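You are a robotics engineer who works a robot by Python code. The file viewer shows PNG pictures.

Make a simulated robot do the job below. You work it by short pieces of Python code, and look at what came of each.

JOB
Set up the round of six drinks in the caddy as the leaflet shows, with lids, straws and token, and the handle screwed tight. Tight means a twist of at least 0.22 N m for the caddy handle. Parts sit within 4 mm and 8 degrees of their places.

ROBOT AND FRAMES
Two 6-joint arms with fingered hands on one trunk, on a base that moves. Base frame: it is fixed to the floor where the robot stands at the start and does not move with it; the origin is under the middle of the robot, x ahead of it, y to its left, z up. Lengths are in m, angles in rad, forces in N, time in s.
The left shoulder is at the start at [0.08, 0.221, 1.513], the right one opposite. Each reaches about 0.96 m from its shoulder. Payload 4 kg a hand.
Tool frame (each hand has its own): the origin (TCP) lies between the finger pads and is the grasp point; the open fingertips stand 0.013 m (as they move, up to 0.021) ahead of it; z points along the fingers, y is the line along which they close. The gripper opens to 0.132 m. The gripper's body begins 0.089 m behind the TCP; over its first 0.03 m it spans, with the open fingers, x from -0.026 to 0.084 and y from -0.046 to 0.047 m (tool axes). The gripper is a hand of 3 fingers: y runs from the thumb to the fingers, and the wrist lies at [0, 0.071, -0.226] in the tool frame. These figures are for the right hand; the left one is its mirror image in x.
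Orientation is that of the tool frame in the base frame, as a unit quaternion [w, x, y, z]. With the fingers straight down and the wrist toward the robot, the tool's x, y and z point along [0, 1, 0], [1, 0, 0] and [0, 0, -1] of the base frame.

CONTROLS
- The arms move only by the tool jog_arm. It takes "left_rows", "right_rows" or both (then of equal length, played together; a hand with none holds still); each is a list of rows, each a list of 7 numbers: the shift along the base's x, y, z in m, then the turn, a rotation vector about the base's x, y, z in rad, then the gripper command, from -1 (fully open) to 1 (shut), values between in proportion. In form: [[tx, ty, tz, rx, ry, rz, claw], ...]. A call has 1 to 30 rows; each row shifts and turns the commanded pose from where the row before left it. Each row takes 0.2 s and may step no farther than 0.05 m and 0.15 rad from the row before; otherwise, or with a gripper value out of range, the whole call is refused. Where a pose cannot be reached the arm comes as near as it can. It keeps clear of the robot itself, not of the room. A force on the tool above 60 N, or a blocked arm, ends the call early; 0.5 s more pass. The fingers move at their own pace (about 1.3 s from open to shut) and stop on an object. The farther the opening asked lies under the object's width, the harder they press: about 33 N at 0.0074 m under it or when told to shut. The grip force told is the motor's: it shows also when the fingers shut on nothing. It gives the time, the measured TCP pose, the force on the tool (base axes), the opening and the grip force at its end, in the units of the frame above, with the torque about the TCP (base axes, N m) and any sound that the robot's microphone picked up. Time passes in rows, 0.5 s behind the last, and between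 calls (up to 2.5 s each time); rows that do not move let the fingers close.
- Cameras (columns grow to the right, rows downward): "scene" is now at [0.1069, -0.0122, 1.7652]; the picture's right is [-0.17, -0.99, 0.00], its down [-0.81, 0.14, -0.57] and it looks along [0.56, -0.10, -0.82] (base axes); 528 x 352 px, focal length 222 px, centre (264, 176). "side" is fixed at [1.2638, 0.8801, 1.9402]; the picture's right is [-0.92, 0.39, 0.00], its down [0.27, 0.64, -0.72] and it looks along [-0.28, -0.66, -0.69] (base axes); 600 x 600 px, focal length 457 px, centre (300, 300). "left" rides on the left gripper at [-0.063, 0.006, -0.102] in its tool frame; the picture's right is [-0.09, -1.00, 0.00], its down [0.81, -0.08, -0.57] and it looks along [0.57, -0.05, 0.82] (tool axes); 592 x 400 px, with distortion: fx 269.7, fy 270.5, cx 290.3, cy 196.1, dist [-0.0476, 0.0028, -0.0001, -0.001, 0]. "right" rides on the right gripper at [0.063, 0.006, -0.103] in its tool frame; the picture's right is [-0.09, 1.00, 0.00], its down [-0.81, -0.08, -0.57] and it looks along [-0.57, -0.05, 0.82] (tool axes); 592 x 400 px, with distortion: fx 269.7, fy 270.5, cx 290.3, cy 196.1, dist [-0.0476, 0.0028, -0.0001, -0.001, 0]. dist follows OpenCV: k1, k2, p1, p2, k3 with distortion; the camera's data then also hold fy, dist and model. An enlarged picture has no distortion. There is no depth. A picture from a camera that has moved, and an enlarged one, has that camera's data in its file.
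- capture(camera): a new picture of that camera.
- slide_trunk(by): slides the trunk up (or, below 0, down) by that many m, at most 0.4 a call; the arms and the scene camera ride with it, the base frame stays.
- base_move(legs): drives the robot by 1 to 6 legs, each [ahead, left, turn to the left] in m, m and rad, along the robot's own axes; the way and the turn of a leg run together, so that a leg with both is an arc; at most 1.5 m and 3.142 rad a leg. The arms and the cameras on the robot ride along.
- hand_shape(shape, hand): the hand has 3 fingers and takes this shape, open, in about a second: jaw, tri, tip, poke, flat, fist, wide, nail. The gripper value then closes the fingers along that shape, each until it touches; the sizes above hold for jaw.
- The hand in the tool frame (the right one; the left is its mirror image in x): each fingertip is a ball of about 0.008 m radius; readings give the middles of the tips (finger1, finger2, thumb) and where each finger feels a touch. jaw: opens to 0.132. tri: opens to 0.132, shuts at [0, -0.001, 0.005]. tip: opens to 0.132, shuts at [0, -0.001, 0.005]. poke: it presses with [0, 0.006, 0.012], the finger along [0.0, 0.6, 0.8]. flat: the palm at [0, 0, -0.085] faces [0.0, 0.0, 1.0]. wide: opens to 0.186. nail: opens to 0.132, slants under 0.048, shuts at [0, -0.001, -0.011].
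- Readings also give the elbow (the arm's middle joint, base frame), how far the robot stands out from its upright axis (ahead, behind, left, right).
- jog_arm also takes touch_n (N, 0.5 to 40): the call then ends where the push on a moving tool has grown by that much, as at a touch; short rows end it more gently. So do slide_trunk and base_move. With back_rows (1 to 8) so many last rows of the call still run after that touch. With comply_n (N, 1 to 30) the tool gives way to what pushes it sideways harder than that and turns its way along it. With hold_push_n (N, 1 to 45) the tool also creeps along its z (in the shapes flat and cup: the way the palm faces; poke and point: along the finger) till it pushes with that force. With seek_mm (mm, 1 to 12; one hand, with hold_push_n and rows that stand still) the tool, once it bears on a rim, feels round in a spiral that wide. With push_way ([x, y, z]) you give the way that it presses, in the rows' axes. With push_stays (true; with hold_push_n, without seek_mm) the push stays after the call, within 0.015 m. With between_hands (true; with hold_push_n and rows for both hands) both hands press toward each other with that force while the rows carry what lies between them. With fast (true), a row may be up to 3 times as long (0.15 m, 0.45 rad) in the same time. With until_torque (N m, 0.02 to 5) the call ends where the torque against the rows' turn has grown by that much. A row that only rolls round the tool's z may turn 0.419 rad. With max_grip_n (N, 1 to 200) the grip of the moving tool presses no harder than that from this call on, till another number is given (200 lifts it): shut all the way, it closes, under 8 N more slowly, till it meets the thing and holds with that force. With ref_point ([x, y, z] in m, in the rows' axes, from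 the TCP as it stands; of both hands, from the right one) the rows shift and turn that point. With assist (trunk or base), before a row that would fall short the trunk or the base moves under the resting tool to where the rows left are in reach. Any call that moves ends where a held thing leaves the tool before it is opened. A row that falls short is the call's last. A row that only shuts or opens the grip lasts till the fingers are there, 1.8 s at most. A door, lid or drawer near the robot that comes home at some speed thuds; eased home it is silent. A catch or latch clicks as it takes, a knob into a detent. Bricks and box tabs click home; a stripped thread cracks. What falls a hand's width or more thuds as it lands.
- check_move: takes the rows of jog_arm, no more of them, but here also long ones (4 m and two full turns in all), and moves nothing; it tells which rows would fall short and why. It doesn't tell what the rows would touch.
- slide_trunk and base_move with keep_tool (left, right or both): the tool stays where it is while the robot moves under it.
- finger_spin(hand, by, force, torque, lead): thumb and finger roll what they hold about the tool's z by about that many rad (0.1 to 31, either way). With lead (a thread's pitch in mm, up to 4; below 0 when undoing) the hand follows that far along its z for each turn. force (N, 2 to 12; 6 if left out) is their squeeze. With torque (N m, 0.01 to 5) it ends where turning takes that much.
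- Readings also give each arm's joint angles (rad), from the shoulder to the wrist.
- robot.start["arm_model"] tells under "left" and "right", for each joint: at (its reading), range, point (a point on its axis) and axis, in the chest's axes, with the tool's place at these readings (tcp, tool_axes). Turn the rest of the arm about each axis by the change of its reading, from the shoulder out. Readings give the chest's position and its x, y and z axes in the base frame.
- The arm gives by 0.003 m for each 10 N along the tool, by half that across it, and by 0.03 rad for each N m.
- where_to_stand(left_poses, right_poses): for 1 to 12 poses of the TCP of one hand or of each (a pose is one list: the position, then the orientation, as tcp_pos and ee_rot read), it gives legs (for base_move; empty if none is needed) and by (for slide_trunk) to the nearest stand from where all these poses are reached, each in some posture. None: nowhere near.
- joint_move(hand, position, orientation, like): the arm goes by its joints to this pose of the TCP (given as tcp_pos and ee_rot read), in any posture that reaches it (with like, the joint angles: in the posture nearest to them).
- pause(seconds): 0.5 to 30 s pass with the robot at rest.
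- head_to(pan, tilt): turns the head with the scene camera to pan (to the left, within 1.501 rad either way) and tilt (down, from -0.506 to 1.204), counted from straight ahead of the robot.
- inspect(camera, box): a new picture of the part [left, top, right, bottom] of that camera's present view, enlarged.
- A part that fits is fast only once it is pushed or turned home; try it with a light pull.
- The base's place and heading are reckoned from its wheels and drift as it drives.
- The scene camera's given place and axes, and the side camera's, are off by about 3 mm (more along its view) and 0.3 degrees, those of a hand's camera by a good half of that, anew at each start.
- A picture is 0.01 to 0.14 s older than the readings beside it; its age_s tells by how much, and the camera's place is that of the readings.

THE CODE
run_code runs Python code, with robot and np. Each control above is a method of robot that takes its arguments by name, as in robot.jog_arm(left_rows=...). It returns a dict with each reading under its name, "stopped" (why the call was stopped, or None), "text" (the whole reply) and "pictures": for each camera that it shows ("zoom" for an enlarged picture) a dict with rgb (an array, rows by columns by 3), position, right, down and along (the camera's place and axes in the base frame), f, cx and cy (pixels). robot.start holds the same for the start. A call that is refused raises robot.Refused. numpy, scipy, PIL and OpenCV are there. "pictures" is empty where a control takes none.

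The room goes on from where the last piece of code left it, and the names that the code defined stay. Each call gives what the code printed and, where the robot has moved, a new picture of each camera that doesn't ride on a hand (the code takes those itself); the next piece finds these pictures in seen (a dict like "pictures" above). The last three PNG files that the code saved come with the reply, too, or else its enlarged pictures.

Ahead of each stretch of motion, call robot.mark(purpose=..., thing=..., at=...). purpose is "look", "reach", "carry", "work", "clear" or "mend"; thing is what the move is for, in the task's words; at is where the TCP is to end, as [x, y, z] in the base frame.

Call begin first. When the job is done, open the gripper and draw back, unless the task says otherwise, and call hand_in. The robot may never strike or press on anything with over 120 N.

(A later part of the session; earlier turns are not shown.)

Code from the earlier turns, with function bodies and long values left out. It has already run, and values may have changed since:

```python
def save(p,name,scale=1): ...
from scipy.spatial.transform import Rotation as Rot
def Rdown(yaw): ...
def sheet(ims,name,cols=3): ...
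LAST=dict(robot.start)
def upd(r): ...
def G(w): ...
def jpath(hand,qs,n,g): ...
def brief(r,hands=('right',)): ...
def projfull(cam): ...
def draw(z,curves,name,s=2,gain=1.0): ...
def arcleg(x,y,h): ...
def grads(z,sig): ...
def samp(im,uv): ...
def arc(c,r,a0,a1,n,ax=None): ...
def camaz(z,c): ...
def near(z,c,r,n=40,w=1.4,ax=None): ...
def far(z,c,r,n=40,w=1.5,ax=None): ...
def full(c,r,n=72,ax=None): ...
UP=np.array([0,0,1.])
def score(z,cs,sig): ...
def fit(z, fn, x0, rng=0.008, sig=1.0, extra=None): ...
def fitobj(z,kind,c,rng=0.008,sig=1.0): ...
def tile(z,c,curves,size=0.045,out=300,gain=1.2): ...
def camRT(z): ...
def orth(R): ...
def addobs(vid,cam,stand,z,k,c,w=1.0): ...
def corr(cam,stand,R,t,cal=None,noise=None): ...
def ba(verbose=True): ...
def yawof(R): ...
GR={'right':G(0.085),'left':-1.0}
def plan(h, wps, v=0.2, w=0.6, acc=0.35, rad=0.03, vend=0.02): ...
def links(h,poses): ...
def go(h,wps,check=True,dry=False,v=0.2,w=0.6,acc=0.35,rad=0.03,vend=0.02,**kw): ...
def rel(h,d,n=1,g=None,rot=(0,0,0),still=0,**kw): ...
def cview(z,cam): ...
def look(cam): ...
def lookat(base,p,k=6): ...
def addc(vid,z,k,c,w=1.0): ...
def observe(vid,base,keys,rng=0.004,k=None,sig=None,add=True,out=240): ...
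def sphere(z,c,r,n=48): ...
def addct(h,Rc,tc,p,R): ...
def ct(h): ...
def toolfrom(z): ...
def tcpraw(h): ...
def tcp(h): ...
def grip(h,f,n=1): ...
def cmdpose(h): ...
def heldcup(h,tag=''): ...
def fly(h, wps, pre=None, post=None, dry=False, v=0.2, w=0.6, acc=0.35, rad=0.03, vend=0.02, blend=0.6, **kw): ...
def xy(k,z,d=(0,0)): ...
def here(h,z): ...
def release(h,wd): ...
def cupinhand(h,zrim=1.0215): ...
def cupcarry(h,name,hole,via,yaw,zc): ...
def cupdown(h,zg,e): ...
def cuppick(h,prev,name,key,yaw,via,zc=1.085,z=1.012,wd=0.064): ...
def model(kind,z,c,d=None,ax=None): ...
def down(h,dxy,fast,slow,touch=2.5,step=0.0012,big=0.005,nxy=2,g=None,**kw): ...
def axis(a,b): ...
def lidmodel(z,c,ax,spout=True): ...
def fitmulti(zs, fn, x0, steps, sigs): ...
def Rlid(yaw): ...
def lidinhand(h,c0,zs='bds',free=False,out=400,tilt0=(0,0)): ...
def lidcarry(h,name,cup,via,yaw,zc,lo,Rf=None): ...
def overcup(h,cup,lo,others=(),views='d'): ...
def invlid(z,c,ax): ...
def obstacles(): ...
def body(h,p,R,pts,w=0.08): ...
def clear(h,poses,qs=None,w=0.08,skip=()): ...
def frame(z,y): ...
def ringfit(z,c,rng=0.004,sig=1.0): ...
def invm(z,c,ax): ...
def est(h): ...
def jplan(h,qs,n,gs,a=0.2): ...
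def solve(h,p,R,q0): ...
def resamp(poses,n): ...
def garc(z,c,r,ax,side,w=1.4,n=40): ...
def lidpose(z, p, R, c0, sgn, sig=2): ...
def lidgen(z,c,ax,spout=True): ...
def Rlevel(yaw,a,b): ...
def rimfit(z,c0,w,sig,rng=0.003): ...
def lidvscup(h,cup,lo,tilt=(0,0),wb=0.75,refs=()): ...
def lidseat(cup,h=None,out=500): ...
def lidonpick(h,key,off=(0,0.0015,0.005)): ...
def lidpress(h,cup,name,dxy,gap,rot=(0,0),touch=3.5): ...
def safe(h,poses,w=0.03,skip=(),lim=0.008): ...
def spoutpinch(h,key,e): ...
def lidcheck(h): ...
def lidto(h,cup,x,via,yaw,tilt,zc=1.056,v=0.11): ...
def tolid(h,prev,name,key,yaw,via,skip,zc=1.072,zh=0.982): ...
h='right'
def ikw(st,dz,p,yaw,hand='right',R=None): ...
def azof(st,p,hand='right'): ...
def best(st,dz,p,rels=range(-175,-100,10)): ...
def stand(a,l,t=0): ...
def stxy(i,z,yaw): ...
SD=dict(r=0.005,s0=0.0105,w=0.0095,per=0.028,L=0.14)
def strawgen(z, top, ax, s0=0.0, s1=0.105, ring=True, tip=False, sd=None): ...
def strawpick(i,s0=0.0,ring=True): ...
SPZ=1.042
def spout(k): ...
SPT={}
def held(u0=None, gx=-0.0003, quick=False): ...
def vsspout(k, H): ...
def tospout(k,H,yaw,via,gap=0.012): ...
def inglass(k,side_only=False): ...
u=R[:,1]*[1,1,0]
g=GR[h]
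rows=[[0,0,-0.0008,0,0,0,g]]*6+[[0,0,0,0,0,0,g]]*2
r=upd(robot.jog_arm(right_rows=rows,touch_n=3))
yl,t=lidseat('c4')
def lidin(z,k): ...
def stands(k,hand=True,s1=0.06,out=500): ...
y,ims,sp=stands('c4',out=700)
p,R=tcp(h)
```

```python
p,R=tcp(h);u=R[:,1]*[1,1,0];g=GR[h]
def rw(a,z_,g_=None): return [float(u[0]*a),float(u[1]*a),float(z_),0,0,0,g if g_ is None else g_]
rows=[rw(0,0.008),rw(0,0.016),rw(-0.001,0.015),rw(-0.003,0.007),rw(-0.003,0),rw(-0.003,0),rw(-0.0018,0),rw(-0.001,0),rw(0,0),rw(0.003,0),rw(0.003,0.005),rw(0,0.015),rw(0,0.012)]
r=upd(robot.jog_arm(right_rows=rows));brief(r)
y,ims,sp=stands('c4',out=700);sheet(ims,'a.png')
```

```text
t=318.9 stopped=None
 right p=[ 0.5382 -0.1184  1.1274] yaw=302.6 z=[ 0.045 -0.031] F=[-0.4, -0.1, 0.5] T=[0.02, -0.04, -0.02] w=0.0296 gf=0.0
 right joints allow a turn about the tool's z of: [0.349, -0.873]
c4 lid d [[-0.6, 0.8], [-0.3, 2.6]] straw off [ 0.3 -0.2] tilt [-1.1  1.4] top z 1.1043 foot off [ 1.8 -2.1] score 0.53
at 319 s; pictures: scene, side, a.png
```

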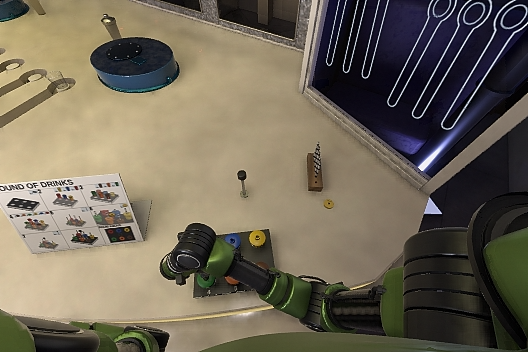

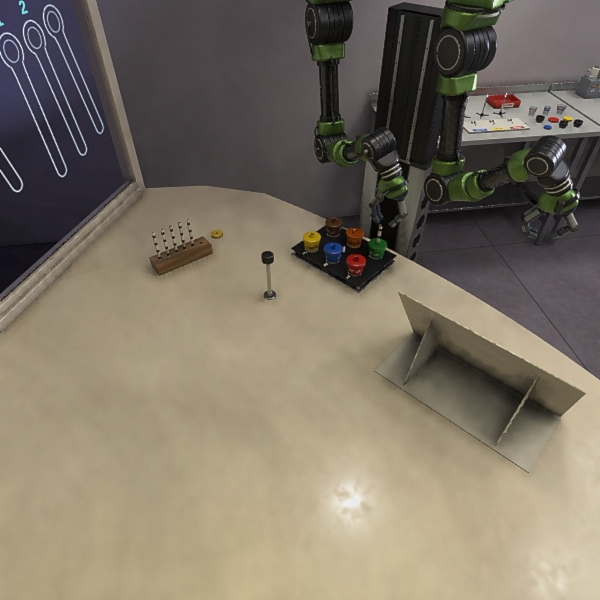

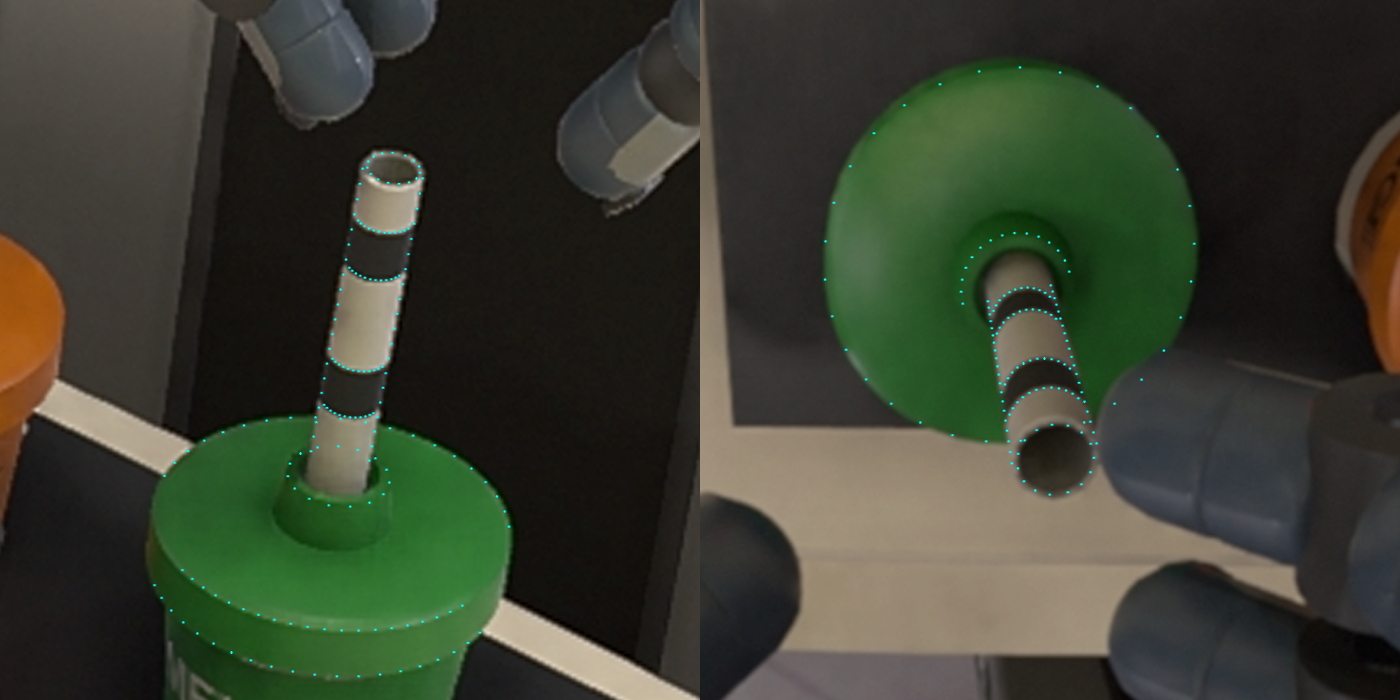

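```python
SG=np.array([0.006,-0.0003,0])
def tostraw(i,yaw=255,via=None,mark=True):
    robot.mark(purpose='reach',thing='straw',at=[float(a) for a in stxy(i,1.064,yaw)])
    p=tcp(h)[0]
    wp=(via or [(np.array([0.85,-0.30,1.145]),278,G(0.03))])+[(stxy(i,1.14,yaw)-[0.03,0,0],yaw,G(0.03)),(stxy(i,1.122,yaw),yaw,G(0.03))]
    fly(h,wp,v=0.25,rad=0.06)
    e,t=strawpick(i)
    assert np.linalg.norm(e)<0.006
    g=GR[h];dz=1.064-est(h)[0][2]
    rows=[[float(e[0])*f,float(e[1])*f,dz*k,0,0,0,g] for f,k in [(0.7,0.15),(0.3,0.3),(0,0.3),(0,0.18),(0,0.07)]]
    r=upd(robot.jog_arm(right_rows=rows));brief(r)
    e,t2=strawpick(i,0.05,False);sheet([t,t2],'a.png');return e
e=tostraw(5)
```

```text
rows 17 ikerr 0.0000 q3 1.47 2.21 q5 -1.8 q6 2.61 low elbow [ 0.5606 -0.536   1.2061]
t=323.4 stopped=None
 right p=[ 1.0987 -0.4056  1.1237] yaw=255.0 z=[ 0.004 -0.002] F=[0.1, 0.6, -0.4] T=[-0.01, 0.05, -0.01] w=0.0296 gf=0.1
 right joints allow a turn about the tool's z of: [0.873, -0.698]
 miss(mm) [ 0.8 -0.5  1.7] meas-cmd [ 0.1 -1.6  0.6]
straw 5 top [ 1.1026 -0.405 ] tilt [-0.3  0.4] in tool [ 3.6 -1.5 64.7] move [-1.8  1.6] score 0.41
t=324.8 stopped=None
 right p=[ 1.0964 -0.4022  1.0645] yaw=255.2 z=[ 0.005 -0.002] F=[0.2, 0.7, -0.4] T=[-0.03, 0.01, 0.0] w=0.0296 gf=0.0
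 right joints allow a turn about the tool's z of: [0.873, -1.047]
straw 5 top [ 1.1003 -0.4047] tilt [-2.4  0.8] in tool [6.1 1.6 5.5] move [-0.4 -1.8] score 0.34
at 325 s; pictures: scene, side, a.png
```

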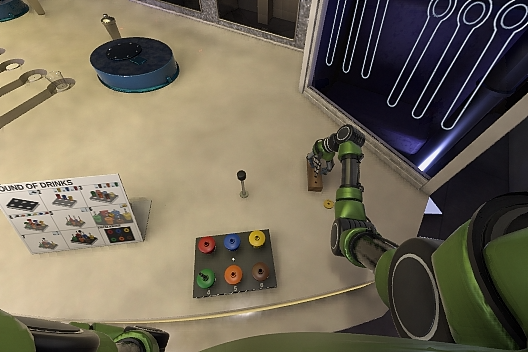

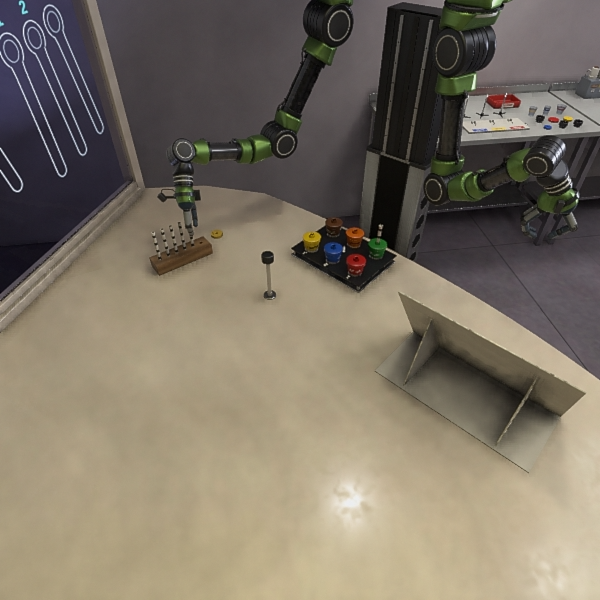

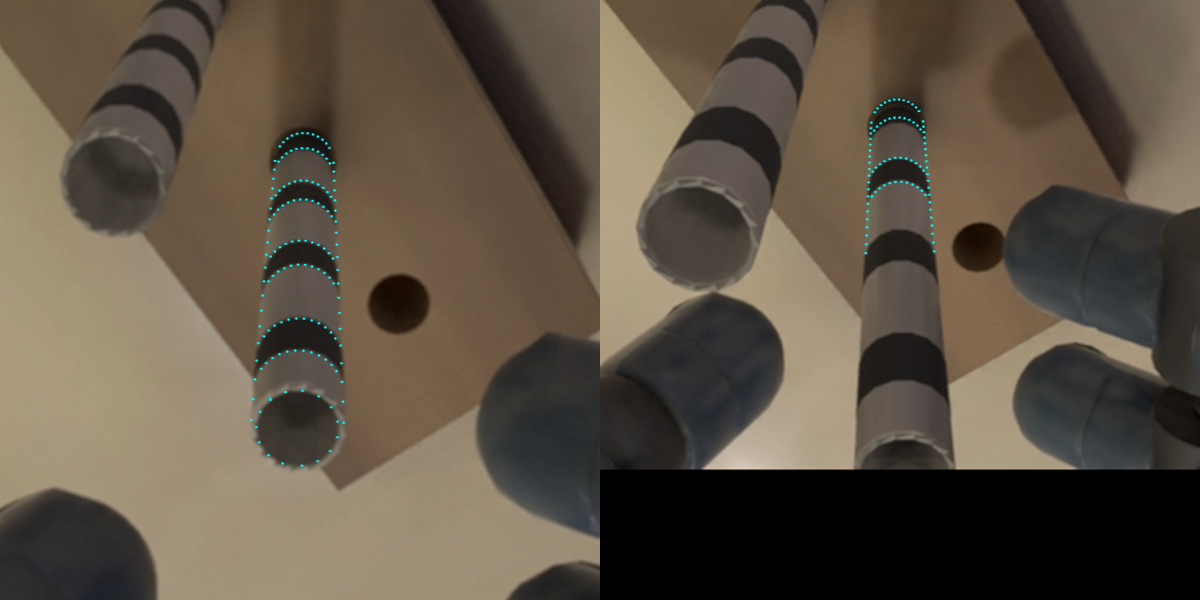

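```python
r=grip(h,4)
p,R=tcp(h);B=look(h);zb=lookat(B,p+R@np.array([0.006,0.0,0.015]),2.0);save(zb,'a.png',2)
```

```text
t=326.5 stopped=None
 right p=[ 1.0976 -0.4026  1.0644] yaw=255.1 z=[ 0.005 -0.004] F=[-1.3, 0.3, 0.5] T=[0.02, 0.0, 0.01] w=0.0004 gf=3.9
 left_mean force: [0.03, -0.1, -0.08]
 right_mean force: [-0.17, 0.11, 0.0]
 right_touch: [[0.0095, 0.0055, 0.0044], None, [0.0026, -0.0018, 0.0034]]
 right joints allow a turn about the tool's z of: [0.873, -1.047]
[[0.0118, 0.0105, 0.0057], [-0.013, 0.0063, 0.0044], [0.0001, -0.0088, 0.0046]]
at 326 s; pictures: scene, side, a.png
```

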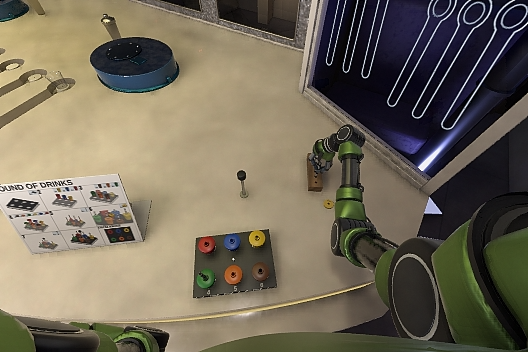

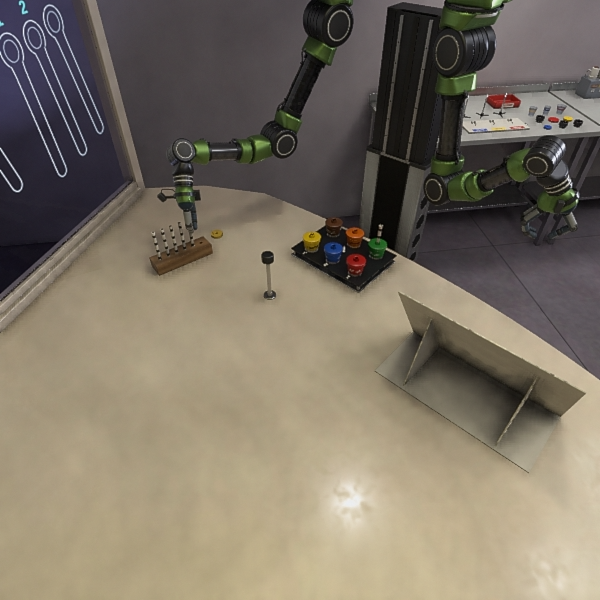

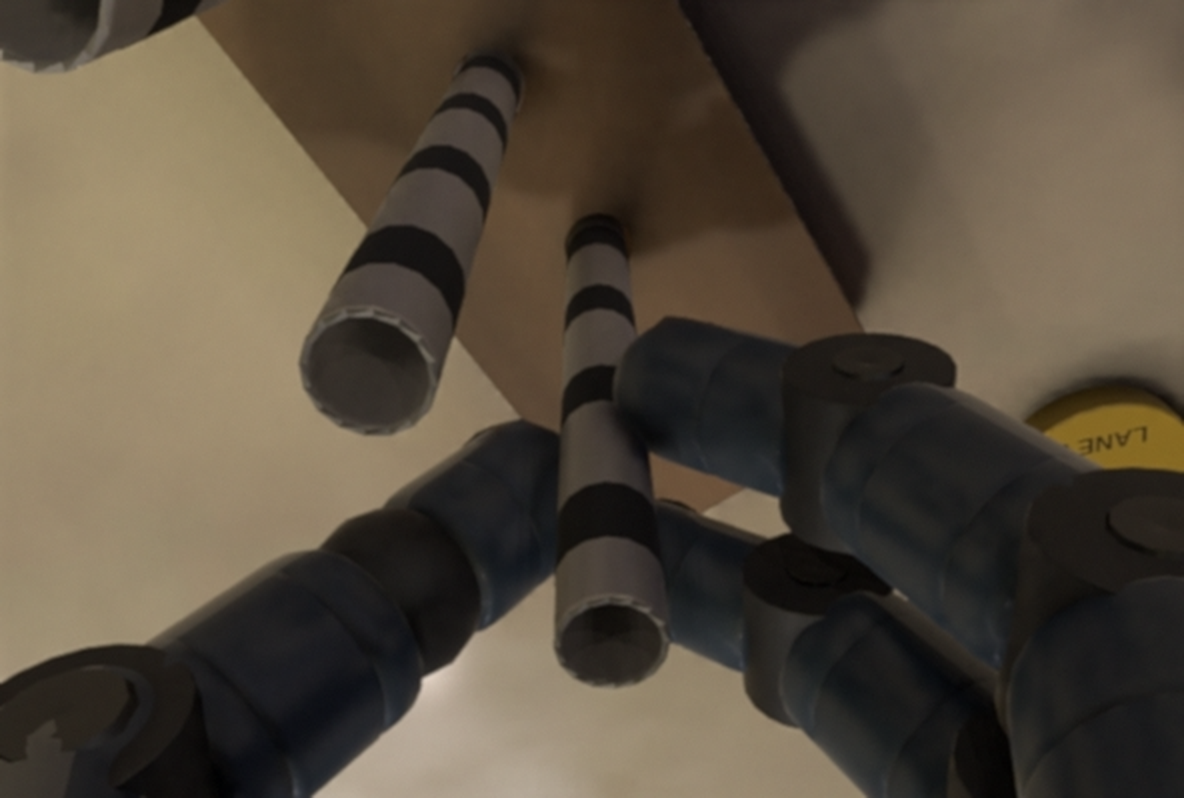

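```python
GX=0.006
def held(u0=None,gx=None,quick=False):
    gx=GX if gx is None else gx
    p,R=tcp(h);B=look(h);u0=np.array([0.001,0.103,0,0]) if u0 is None else np.array(u0)
    def T(u): return np.array([gx,u[0],0.004])+axis(u[2],u[3])*u[1]
    def W(u): ax=-R@axis(u[2],u[3]);tip=p+R@T(u);return tip+ax*SD['L'],ax,tip
    top,ax,tip=W(u0);zb=lookat(B,top-ax*0.04,2.1)
    def fn(z,u):
        top,ax,tip=W(u);return strawgen(z,top,ax,0.0,0.024,True)+strawgen(z,top,ax,0.07,0.139,False,True)
    bs=None
    for da,db in ([(0,0)] if quick else [(a,b) for a in(-0.035,0,0.035) for b in(-0.035,0,0.035)]):
        u,s=fitmulti([zb],fn,u0+[0,0,da,db],[.0005,.0006,.005,.005],[1.5])
        if bs is None or s>bs[1]: bs=(u,s)
    u,s=bs;top,ax,tip=W(u)
    print('hand: gy %.1f l %.1f'%(u[0]*1000,u[1]*1000),'tip in tool',np.round(T(u)*1000,1),'tilt tool',np.round(np.degrees(u[2:]),1),'world tilt',np.round(np.degrees(ax[:2]),1),'tip',np.round(tip,4),'score %.2f'%s)
    return dict(u=u,tl=T(u),top=top,ax=ax,tip=tip,B=B,im=tile(zb,top-ax*0.04,fn(zb,u),size=0.04,out=500),s=s)
def outto(k,yaw,via,gap=0.013,gy=0.001):
    global GX
    tc=LAST['right_touch'];assert tc[0] and tc[2] and not tc[1]
    ft=np.array(LAST['right_fingertips']);GX=float(np.clip(((tc[0][0]+tc[2][0])/2+0.006)/2,0.004,0.008))
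    Rt=Rdown(np.radians(yaw));tl=np.array([GX,gy,0.107]);tgt=SPT[k]+[0,0,gap]-Rt@tl
    robot.mark(purpose='carry',thing='straw',at=[float(a) for a in tgt-[0,0,0.09]])
    p=tcp(h)[0];u=np.r_[(via[-1][0]-tgt)[:2],0];u/=np.linalg.norm(u)
    wp=[(np.r_[p[:2],1.15],None,None)]+via+[(tgt+u*0.035+[0,0,0.004],Rt,None),(tgt,Rt,None)]
    fly(h,wp,v=0.22,acc=0.25,rad=0.025);print(LAST['right_fingertips'])
    H=held([gy,0.103,0,0]);return H,vsspout(k,H)
H,e=outto('c1',290,[(np.array([0.98,-0.35,1.17]),262,None)])
```

```text
rows 20 ikerr 0.0001 q3 1.38 2.11 q5 -1.79 q6 2.64 low elbow [ 0.6107 -0.4916  1.2144]
t=331.5 stopped=None
 right p=[ 0.6443 -0.0828  1.1624] yaw=290.1 z=[-0.002  0.003] F=[-0.7, 1.3, 0.2] T=[0.02, 0.03, 0.0] w=0.0005 gf=3.6
 right_touch: [[0.0094, 0.0053, 0.0045], None, [0.0033, -0.0031, 0.0053]]
 right joints allow a turn about the tool's z of: [0.349, -0.873]
 miss(mm) [-1.   1.3  0.4] meas-cmd [-1.1  0.7  0.3]
[[0.0118, 0.0098, 0.0062], [-0.0119, 0.0048, 0.0036], [0.0001, -0.0088, 0.0046]]
hand: gy 0.8 l 104.7 tip in tool [  3.7  -3.  108.6] tilt tool [-1.3 -2.1] world tilt [ 2.  -1.7] tip [ 0.6466 -0.0784  1.0538] score 0.44
 hand cam: spout d [-0.3  1.1] score 0.37 tip-spout [-4.4  3.4 11.8]
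 side cam: spout d [ 0.2 -0.3] tip off hand estimate: across -0.2 up 1.0 tilt -0.6 score 0.55
 both: tip-spout [-4.1  3.5 13.1] miss 0.1
at 332 s; pictures: scene, side, a.png
```

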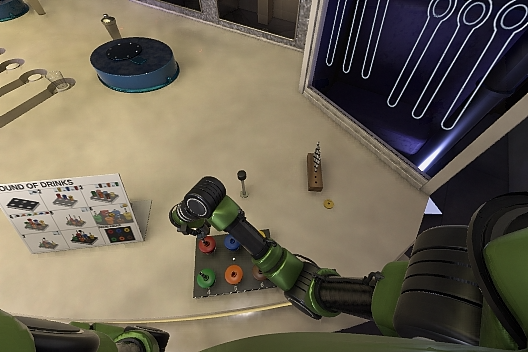

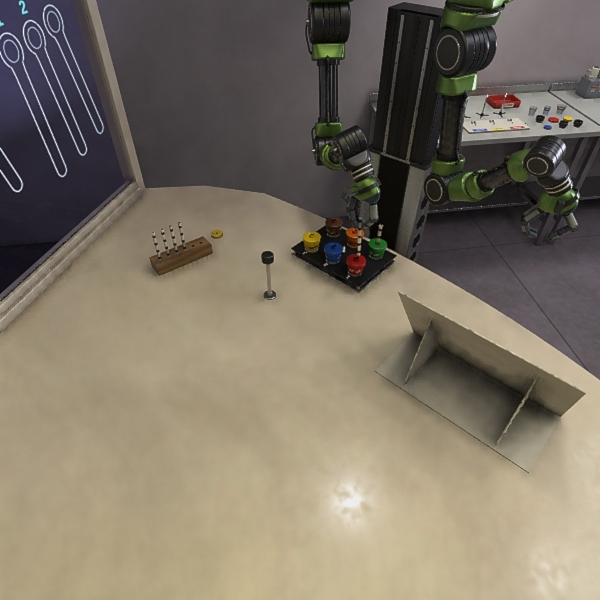

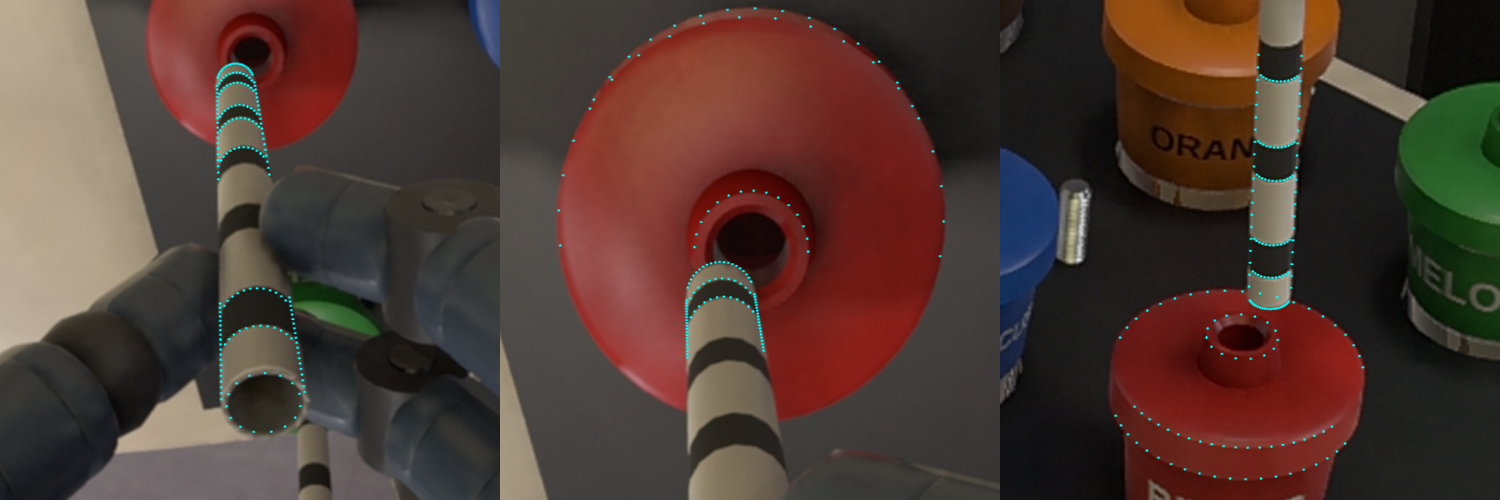

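```python
def enter(k,H,e):
    p,R=tcp(h);g=GR[h];rv=np.cross(H['ax'],UP);Q=Rot.from_rotvec(rv).as_matrix();arm=H['tip']-p;mv=(Q-np.eye(3))@arm;d=-(e+mv);gap=e[2]+mv[2]
    robot.mark(purpose='work',thing='straw',at=[float(a) for a in p+[d[0],d[1],-gap-0.077]])
    assert 0.008<gap<0.022 and np.linalg.norm(d[:2])<0.008
    a=(gap-0.007)/2
    rows=[[float(d[0])*f,float(d[1])*f,-float(a),float(rv[0])*f,float(rv[1])*f,0,g] for f in(0.6,0.4)]+[[0,0,-0.003,0,0,0,g]]*2+[[0,0,-0.004,0,0,0,g]]*3
    r=upd(robot.jog_arm(right_rows=rows,touch_n=2));brief(r)
    H2=held(H['u'],quick=True);e2=vsspout(k,H2);return r,H2,e2
r,H2,e2=enter('c1',H,e)
```

```text
t=333.4 stopped=None
 right p=[ 0.6457 -0.0851  1.1377] yaw=289.9 z=[ 0.037 -0.031] F=[-0.1, -0.5, 0.1] T=[0.0, 0.01, 0.0] w=0.0005 gf=3.5
 right_touch: [[0.0088, 0.0042, 0.0044], None, [0.0029, -0.003, 0.0055]]
 right joints allow a turn about the tool's z of: [0.349, -0.873]
hand: gy 0.9 l 104.6 tip in tool [  3.7  -4.9 108.5] tilt tool [-1.3 -3.2] world tilt [ 0.2 -0.7] tip [ 0.6515 -0.0826  1.0293] score 0.42
 hand cam: spout d [0.6 0.8] score 0.38 tip-spout [ -0.4  -0.4 -12.7]
 side cam: spout d [ 0.2 -0.3] tip off hand estimate: across -0.7 up 1.6 tilt -0.4 score 0.46
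 both: tip-spout [  0.2  -0.3 -10.7] miss 0.4
at 333 s; pictures: scene, side, a.png
```

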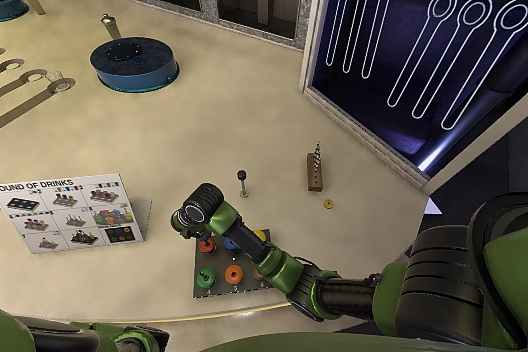

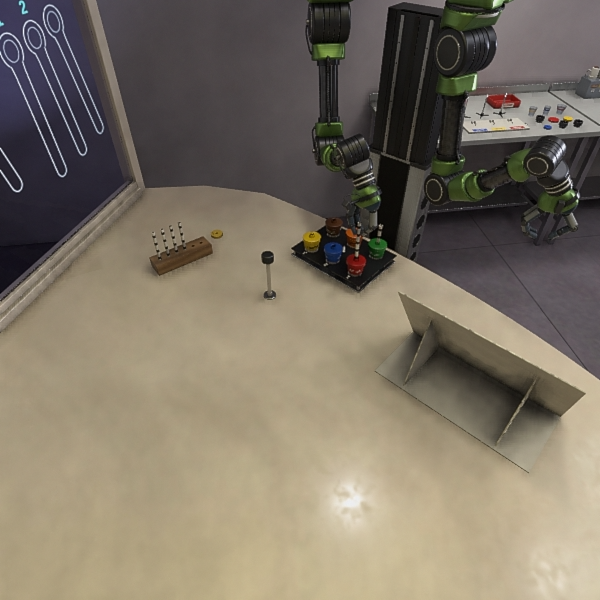

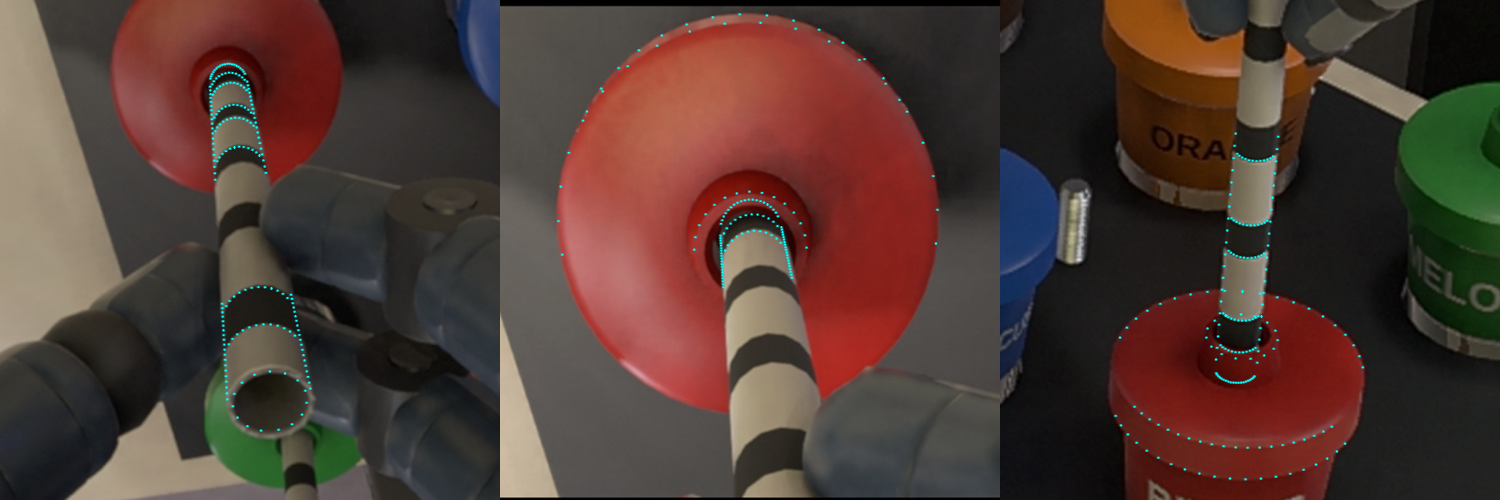

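```python
def seat(k,H2,e2):
    g=GR[h];dz=SPZ+e2[2]-0.9643-0.0007;d=-(e2[:2]+H2['ax'][:2]*0.1*0.8)
    assert -0.018<e2[2]<-0.005 and np.linalg.norm(d)<0.004,(e2,d)
    fr=[0.1,0.2,0.25,0.22,0.13,0.07,0.03]
    r=upd(robot.jog_arm(right_rows=[[float(d[0])*f,float(d[1])*f,-float(dz)*f,0,0,0,g] for f in fr]));brief(r)
    assert r['right_force'][2]<6
    robot.mark(purpose='clear',thing='straw',at=here(h,1.13))
    release(h,0.03);assert not r['stopped']
    print('touch after opening',LAST.get('right_touch'),)
    g=GR[h];up=1.13-est(h)[0][2]
    r=upd(robot.jog_arm(right_rows=[[0,0,float(up)*f,0,0,0,g] for f in(0.15,0.3,0.33,0.22)]));brief(r)
    y,ims,sp=stands(k);sheet(ims,'a.png');return y
y=seat('c1',H2,e2)
```

```text
t=335.2 stopped=None
 right p=[ 0.6439 -0.0835  1.0722] yaw=290.1 z=[ 0.031 -0.026] F=[0.2, 0.4, 0.3] T=[0.0, 0.0, -0.02] w=0.0005 gf=3.8
 right_touch: [[0.0092, 0.0053, 0.0043], None, [0.0035, -0.0029, 0.0044]]
 right joints allow a turn about the tool's z of: [0.349, -1.222]
t=336.6 stopped=None
 right p=[ 0.6439 -0.0834  1.0725] yaw=290.1 z=[ 0.031 -0.026] F=[1.0, 0.3, -0.1] T=[-0.02, 0.04, 0.0] w=0.0295 gf=0.1
 left_mean force: [0.09, -0.04, 0.16]
 right_mean force: [0.2, -0.01, -0.23]
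 right joints allow a turn about the tool's z of: [0.349, -1.222]
touch after opening [[0.0092, 0.0053, 0.0043], None, [0.0035, -0.0029, 0.0044]]
t=337.9 stopped=None
 right p=[ 0.6446 -0.0828  1.1296] yaw=289.9 z=[ 0.033 -0.025] F=[-0.3, 0.7, 0.0] T=[-0.04, 0.0, -0.01] w=0.0298 gf=0.1
 right joints allow a turn about the tool's z of: [0.349, -0.873]
c1 lid d [[0.3, -0.4], [0.5, 1.0]] straw off [0.2 0.1] tilt [-0.2 -0.2] top z 1.1045 foot off [0.4 0.4] score 0.49
at 338 s; pictures: scene, side, a.png
```

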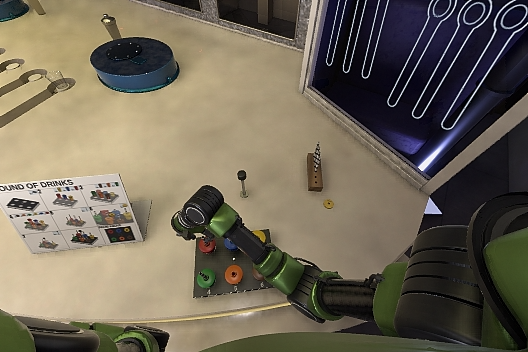

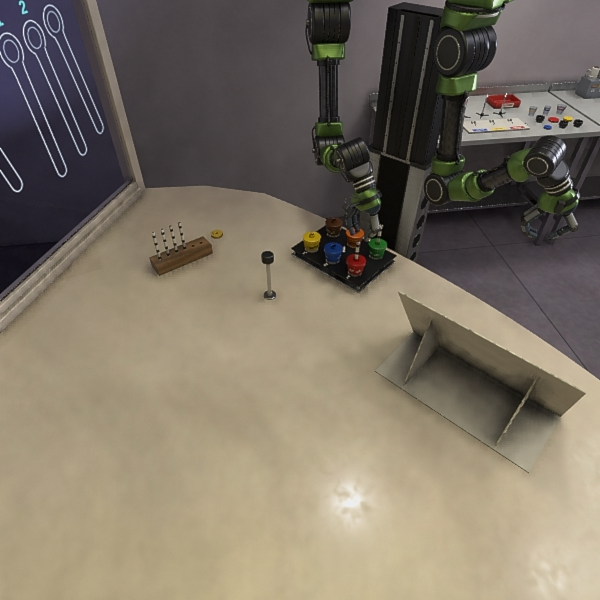

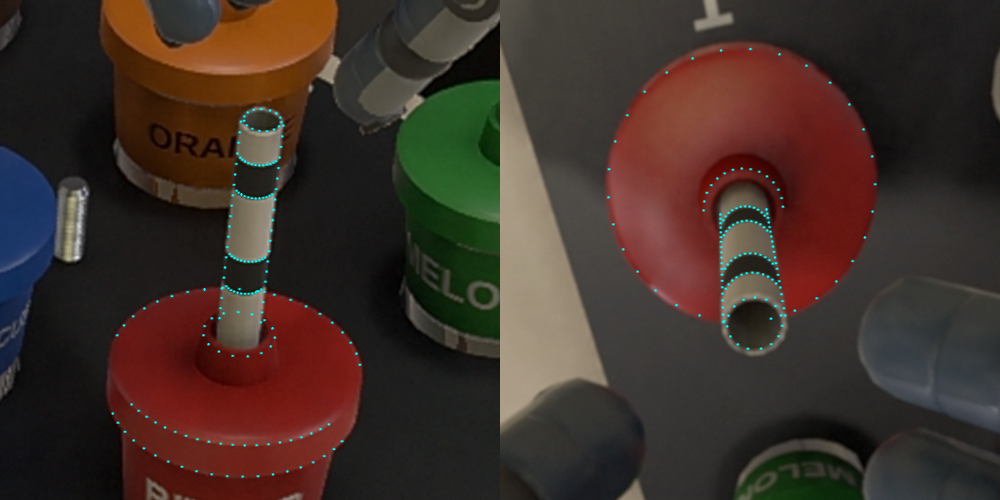

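```python
e=tostraw(4)
assert abs(e@tcp(h)[1][:2,0])<0.002 and np.linalg.norm(e)<0.003
r=grip(h,4)
```

```text
rows 16 ikerr 0.0000 q3 1.33 2.14 q5 -1.8 q6 2.6 low elbow [ 0.5868 -0.521   1.2084]
t=342.0 stopped=None
 right p=[ 1.1277 -0.3969  1.1229] yaw=255.3 z=[ 0.004 -0.004] F=[0.3, 0.5, 0.5] T=[-0.02, 0.02, -0.01] w=0.0298 gf=0.1
 right joints allow a turn about the tool's z of: [0.873, -0.873]
 miss(mm) [0.5 0.7 0.9] meas-cmd [-0.5  0.5 -0.1]
straw 4 top [ 1.1313 -0.3966] tilt [-0.4  0.2] in tool [ 3.4 -1.2 63.9] move [-2.   1.3] score 0.40
t=343.4 stopped=None
 right p=[ 1.1261 -0.3954  1.0635] yaw=255.3 z=[ 0.002 -0.004] F=[0.4, -0.3, 0.0] T=[0.01, 0.03, 0.01] w=0.0298 gf=0.1
 right joints allow a turn about the tool's z of: [0.873, -1.92]
straw 4 top [ 1.1315 -0.396 ] tilt [-0.4  0.2] in tool [ 5.7 -0.7  4.5] move [-0.2  0.4] score 0.36
t=345.1 stopped=None
 right p=[ 1.1261 -0.3953  1.0634] yaw=255.3 z=[ 0.002 -0.004] F=[-0.2, 0.2, -0.5] T=[-0.01, -0.01, -0.02] w=0.0018 gf=3.5
 left_mean force: [0.06, 0.08, -0.03]
 right_mean force: [-0.08, 0.1, 0.15]
 right_touch: [[0.0093, 0.0069, 0.0051], None, [0.0023, -0.0015, 0.0047]]
 right joints allow a turn about the tool's z of: [0.873, -1.92]
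[[0.0117, 0.0139, 0.0048], [-0.0119, 0.0065, 0.0046], [-0.0004, -0.0082, 0.0046]]
at 345 s; pictures: scene, side, a.png
```

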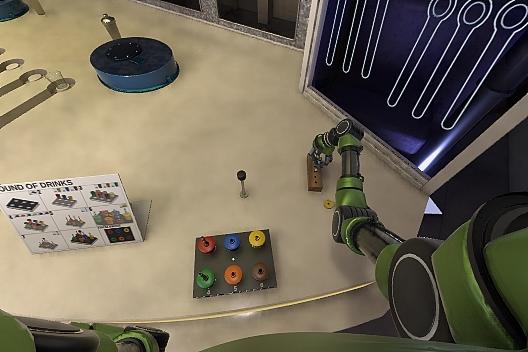

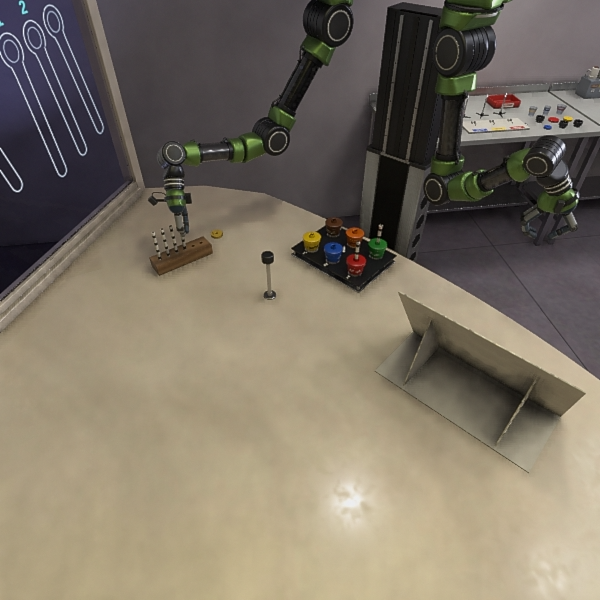

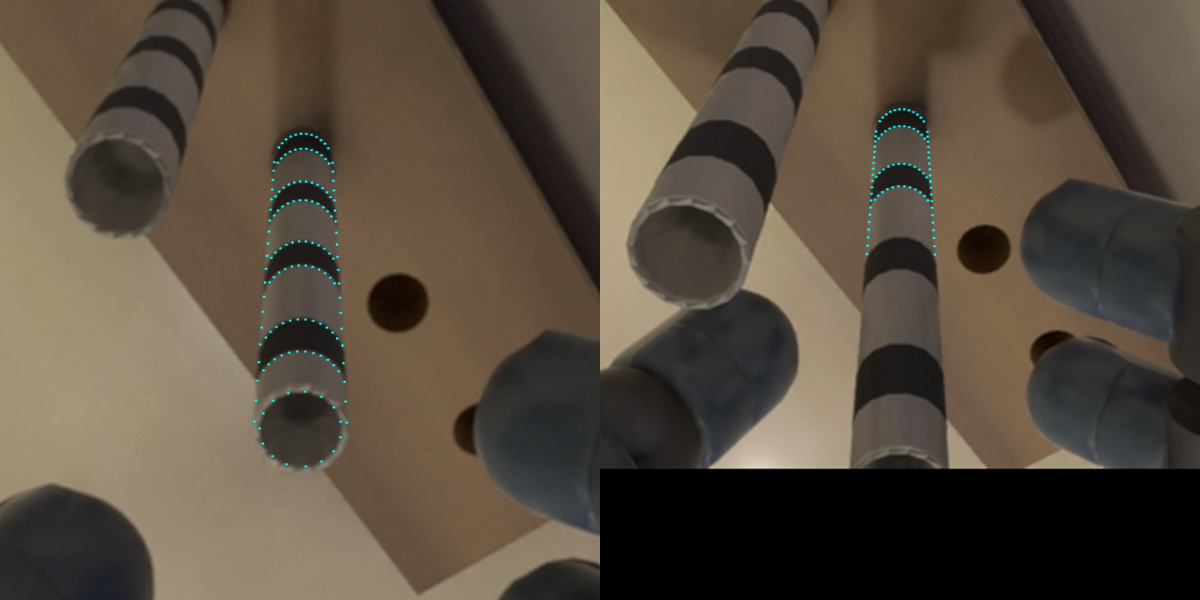

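```python
def outto(k,yaw,via,gap=0.013,tilt=(-1.0,-2.0)):
    global GX
    tc=LAST['right_touch'];assert tc[0] and tc[2] and not tc[1]
    GX=float(np.clip(((tc[0][0]+tc[2][0])/2+0.006)/2,0.004,0.008));gy=(tc[0][1]+tc[2][1])/2-0.0005
    a,b=np.radians(tilt);Rt=Rlevel(yaw,*tilt);tl=np.array([GX,gy,0.004])+axis(a,b)*0.1035;tgt=SPT[k]+[0,0,gap]-Rt@tl
    robot.mark(purpose='carry',thing='straw',at=[float(a_) for a_ in tgt-[0,0,0.09]])
    p=tcp(h)[0];u=np.r_[(via[-1][0]-tgt)[:2],0];u/=np.linalg.norm(u)
    wp=[(np.r_[p[:2],1.15],None,None)]+via+[(tgt+u*0.035+[0,0,0.003],Rt,None),(tgt,Rt,None)]
    fly(h,wp,v=0.22,acc=0.25,rad=0.025);print(LAST['right_fingertips'])
    H=held([gy,0.103,a,b]);return H,vsspout(k,H)
H,e=outto('c5',306,[(np.array([0.98,-0.35,1.17]),262,None)])
```

```text
rows 20 ikerr 0.0001 q3 1.24 2.37 q5 -1.87 q6 2.5 low elbow [ 0.5538 -0.5529  1.2055]
t=349.8 stopped=None
 right p=[ 0.5796 -0.2156  1.1625] yaw=305.8 z=[ 0.032 -0.019] F=[0.0, 0.2, 0.5] T=[-0.05, -0.01, -0.04] w=0.0006 gf=3.7
 right_touch: [[0.0091, 0.0079, 0.005], None, [0.0026, -0.0001, 0.0033]]
 right joints allow a turn about the tool's z of: [0.524, -0.524]
 miss(mm) [-1.1  1.4  0.2] meas-cmd [-1.6  1.8  0.1]
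[[0.0121, 0.0131, 0.0048], [-0.0124, 0.006, 0.0038], [0.0003, -0.007, 0.0043]]
hand: gy 3.6 l 103.2 tip in tool [  4.   -3.  106.9] tilt tool [-1.  -3.7] world tilt [ 1.1 -1.3] tip [ 0.5846 -0.2128  1.0556] score 0.48
 hand cam: spout d [0.2 1.4] score 0.42 tip-spout [-2.5  1.1 13.6]
 side cam: spout d [ 0.4 -0.5] tip off hand estimate: across -0.1 up 1.7 tilt -0.3 score 0.56
 both: tip-spout [-2.1  1.4 15.7] miss 0.1
at 350 s; pictures: scene, side, a.png
```

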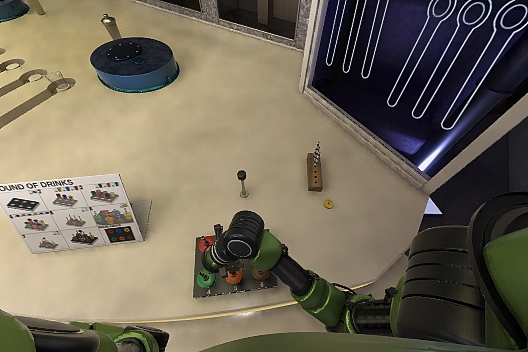

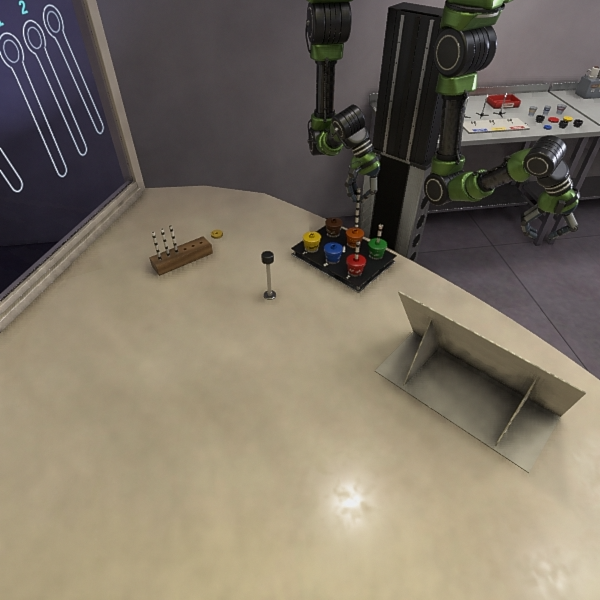

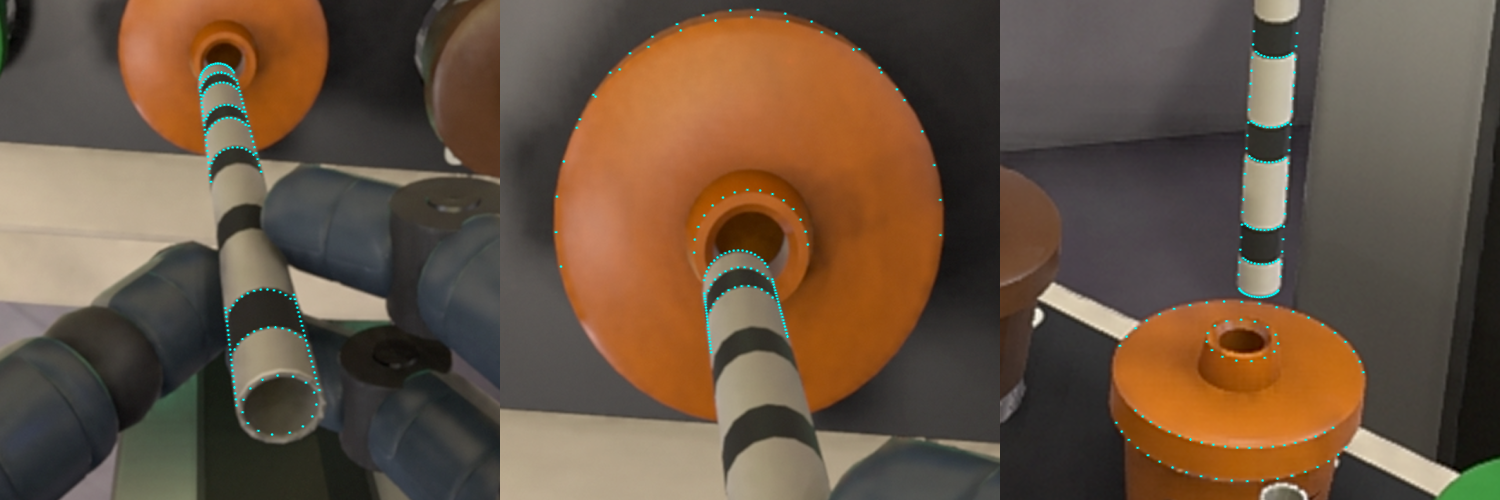

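```python
r,H2,e2=enter('c5',H,e)
assert not r['stopped'] and np.linalg.norm(e2[:2])<0.002
y=seat('c5',H2,e2)
y4,ims,_=stands('c4',hand=False)
```

```text
t=352.3 stopped=None
 right p=[ 0.5805 -0.2159  1.1354] yaw=305.8 z=[ 0.049 -0.041] F=[-0.5, -0.8, -0.9] T=[0.0, -0.04, -0.02] w=0.0006 gf=4.2
 right_touch: [[0.0096, 0.0077, 0.0043], None, [0.0027, -0.0003, 0.0043]]
 right joints allow a turn about the tool's z of: [0.524, -0.524]
hand: gy 3.6 l 103.1 tip in tool [  4.1  -4.3 106.8] tilt tool [-1.  -4.4] world tilt [ 0.6 -0.6] tip [ 0.5865 -0.2145  1.0286] score 0.48
 hand cam: spout d [0.1 1.8] score 0.40 tip-spout [ -0.5  -0.9 -13.4]
 side cam: spout d [ 0.5 -0.5] tip off hand estimate: across -0.2 up 1.9 tilt -0.1 score 0.47
 both: tip-spout [  0.   -0.6 -11. ] miss 0.0
t=354.0 stopped=None
 right p=[ 0.5789 -0.215   1.0706] yaw=305.7 z=[ 0.048 -0.044] F=[-0.1, -0.3, -0.6] T=[0.0, 0.01, -0.03] w=0.0005 gf=3.8
 right_touch: [[0.0092, 0.008, 0.0052], None, [0.0025, -0.0004, 0.0042]]
 right joints allow a turn about the tool's z of: [0.524, -0.873]
t=355.3 stopped=None
 right p=[ 0.5789 -0.2148  1.0706] yaw=305.7 z=[ 0.048 -0.044] F=[0.2, 0.2, -0.3] T=[-0.02, -0.01, 0.03] w=0.0313 gf=0.0
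 left_mean force: [-0.2, -0.02, -0.08]
 right_mean force: [-0.04, -0.08, -0.07]
 right joints allow a turn about the tool's z of: [0.524, -0.873]
touch after opening [[0.0092, 0.008, 0.0052], None, [0.0025, -0.0004, 0.0042]]
t=356.7 stopped=None
 right p=[ 0.5797 -0.2151  1.1303] yaw=305.8 z=[ 0.049 -0.041] F=[-0.6, 0.6, -0.1] T=[-0.02, 0.0, 0.0] w=0.0314 gf=0.1
 right joints allow a turn about the tool's z of: [0.524, -0.524]
c5 lid d [[0.4, -0.7], [-0.8, 0.5]] straw off [ 0.3 -0.4] tilt [-0.5  0.2] top z 1.1043 foot off [ 1.1 -0.6] score 0.51
c4 lid d [[-0.6, 0.8], [-0.8, 1.3]] straw off [0.2 0. ] tilt [-0.8  1.4] top z 1.1046 foot off [ 1.2 -1.9] score 0.52
at 357 s; pictures: scene, side, a.png
```

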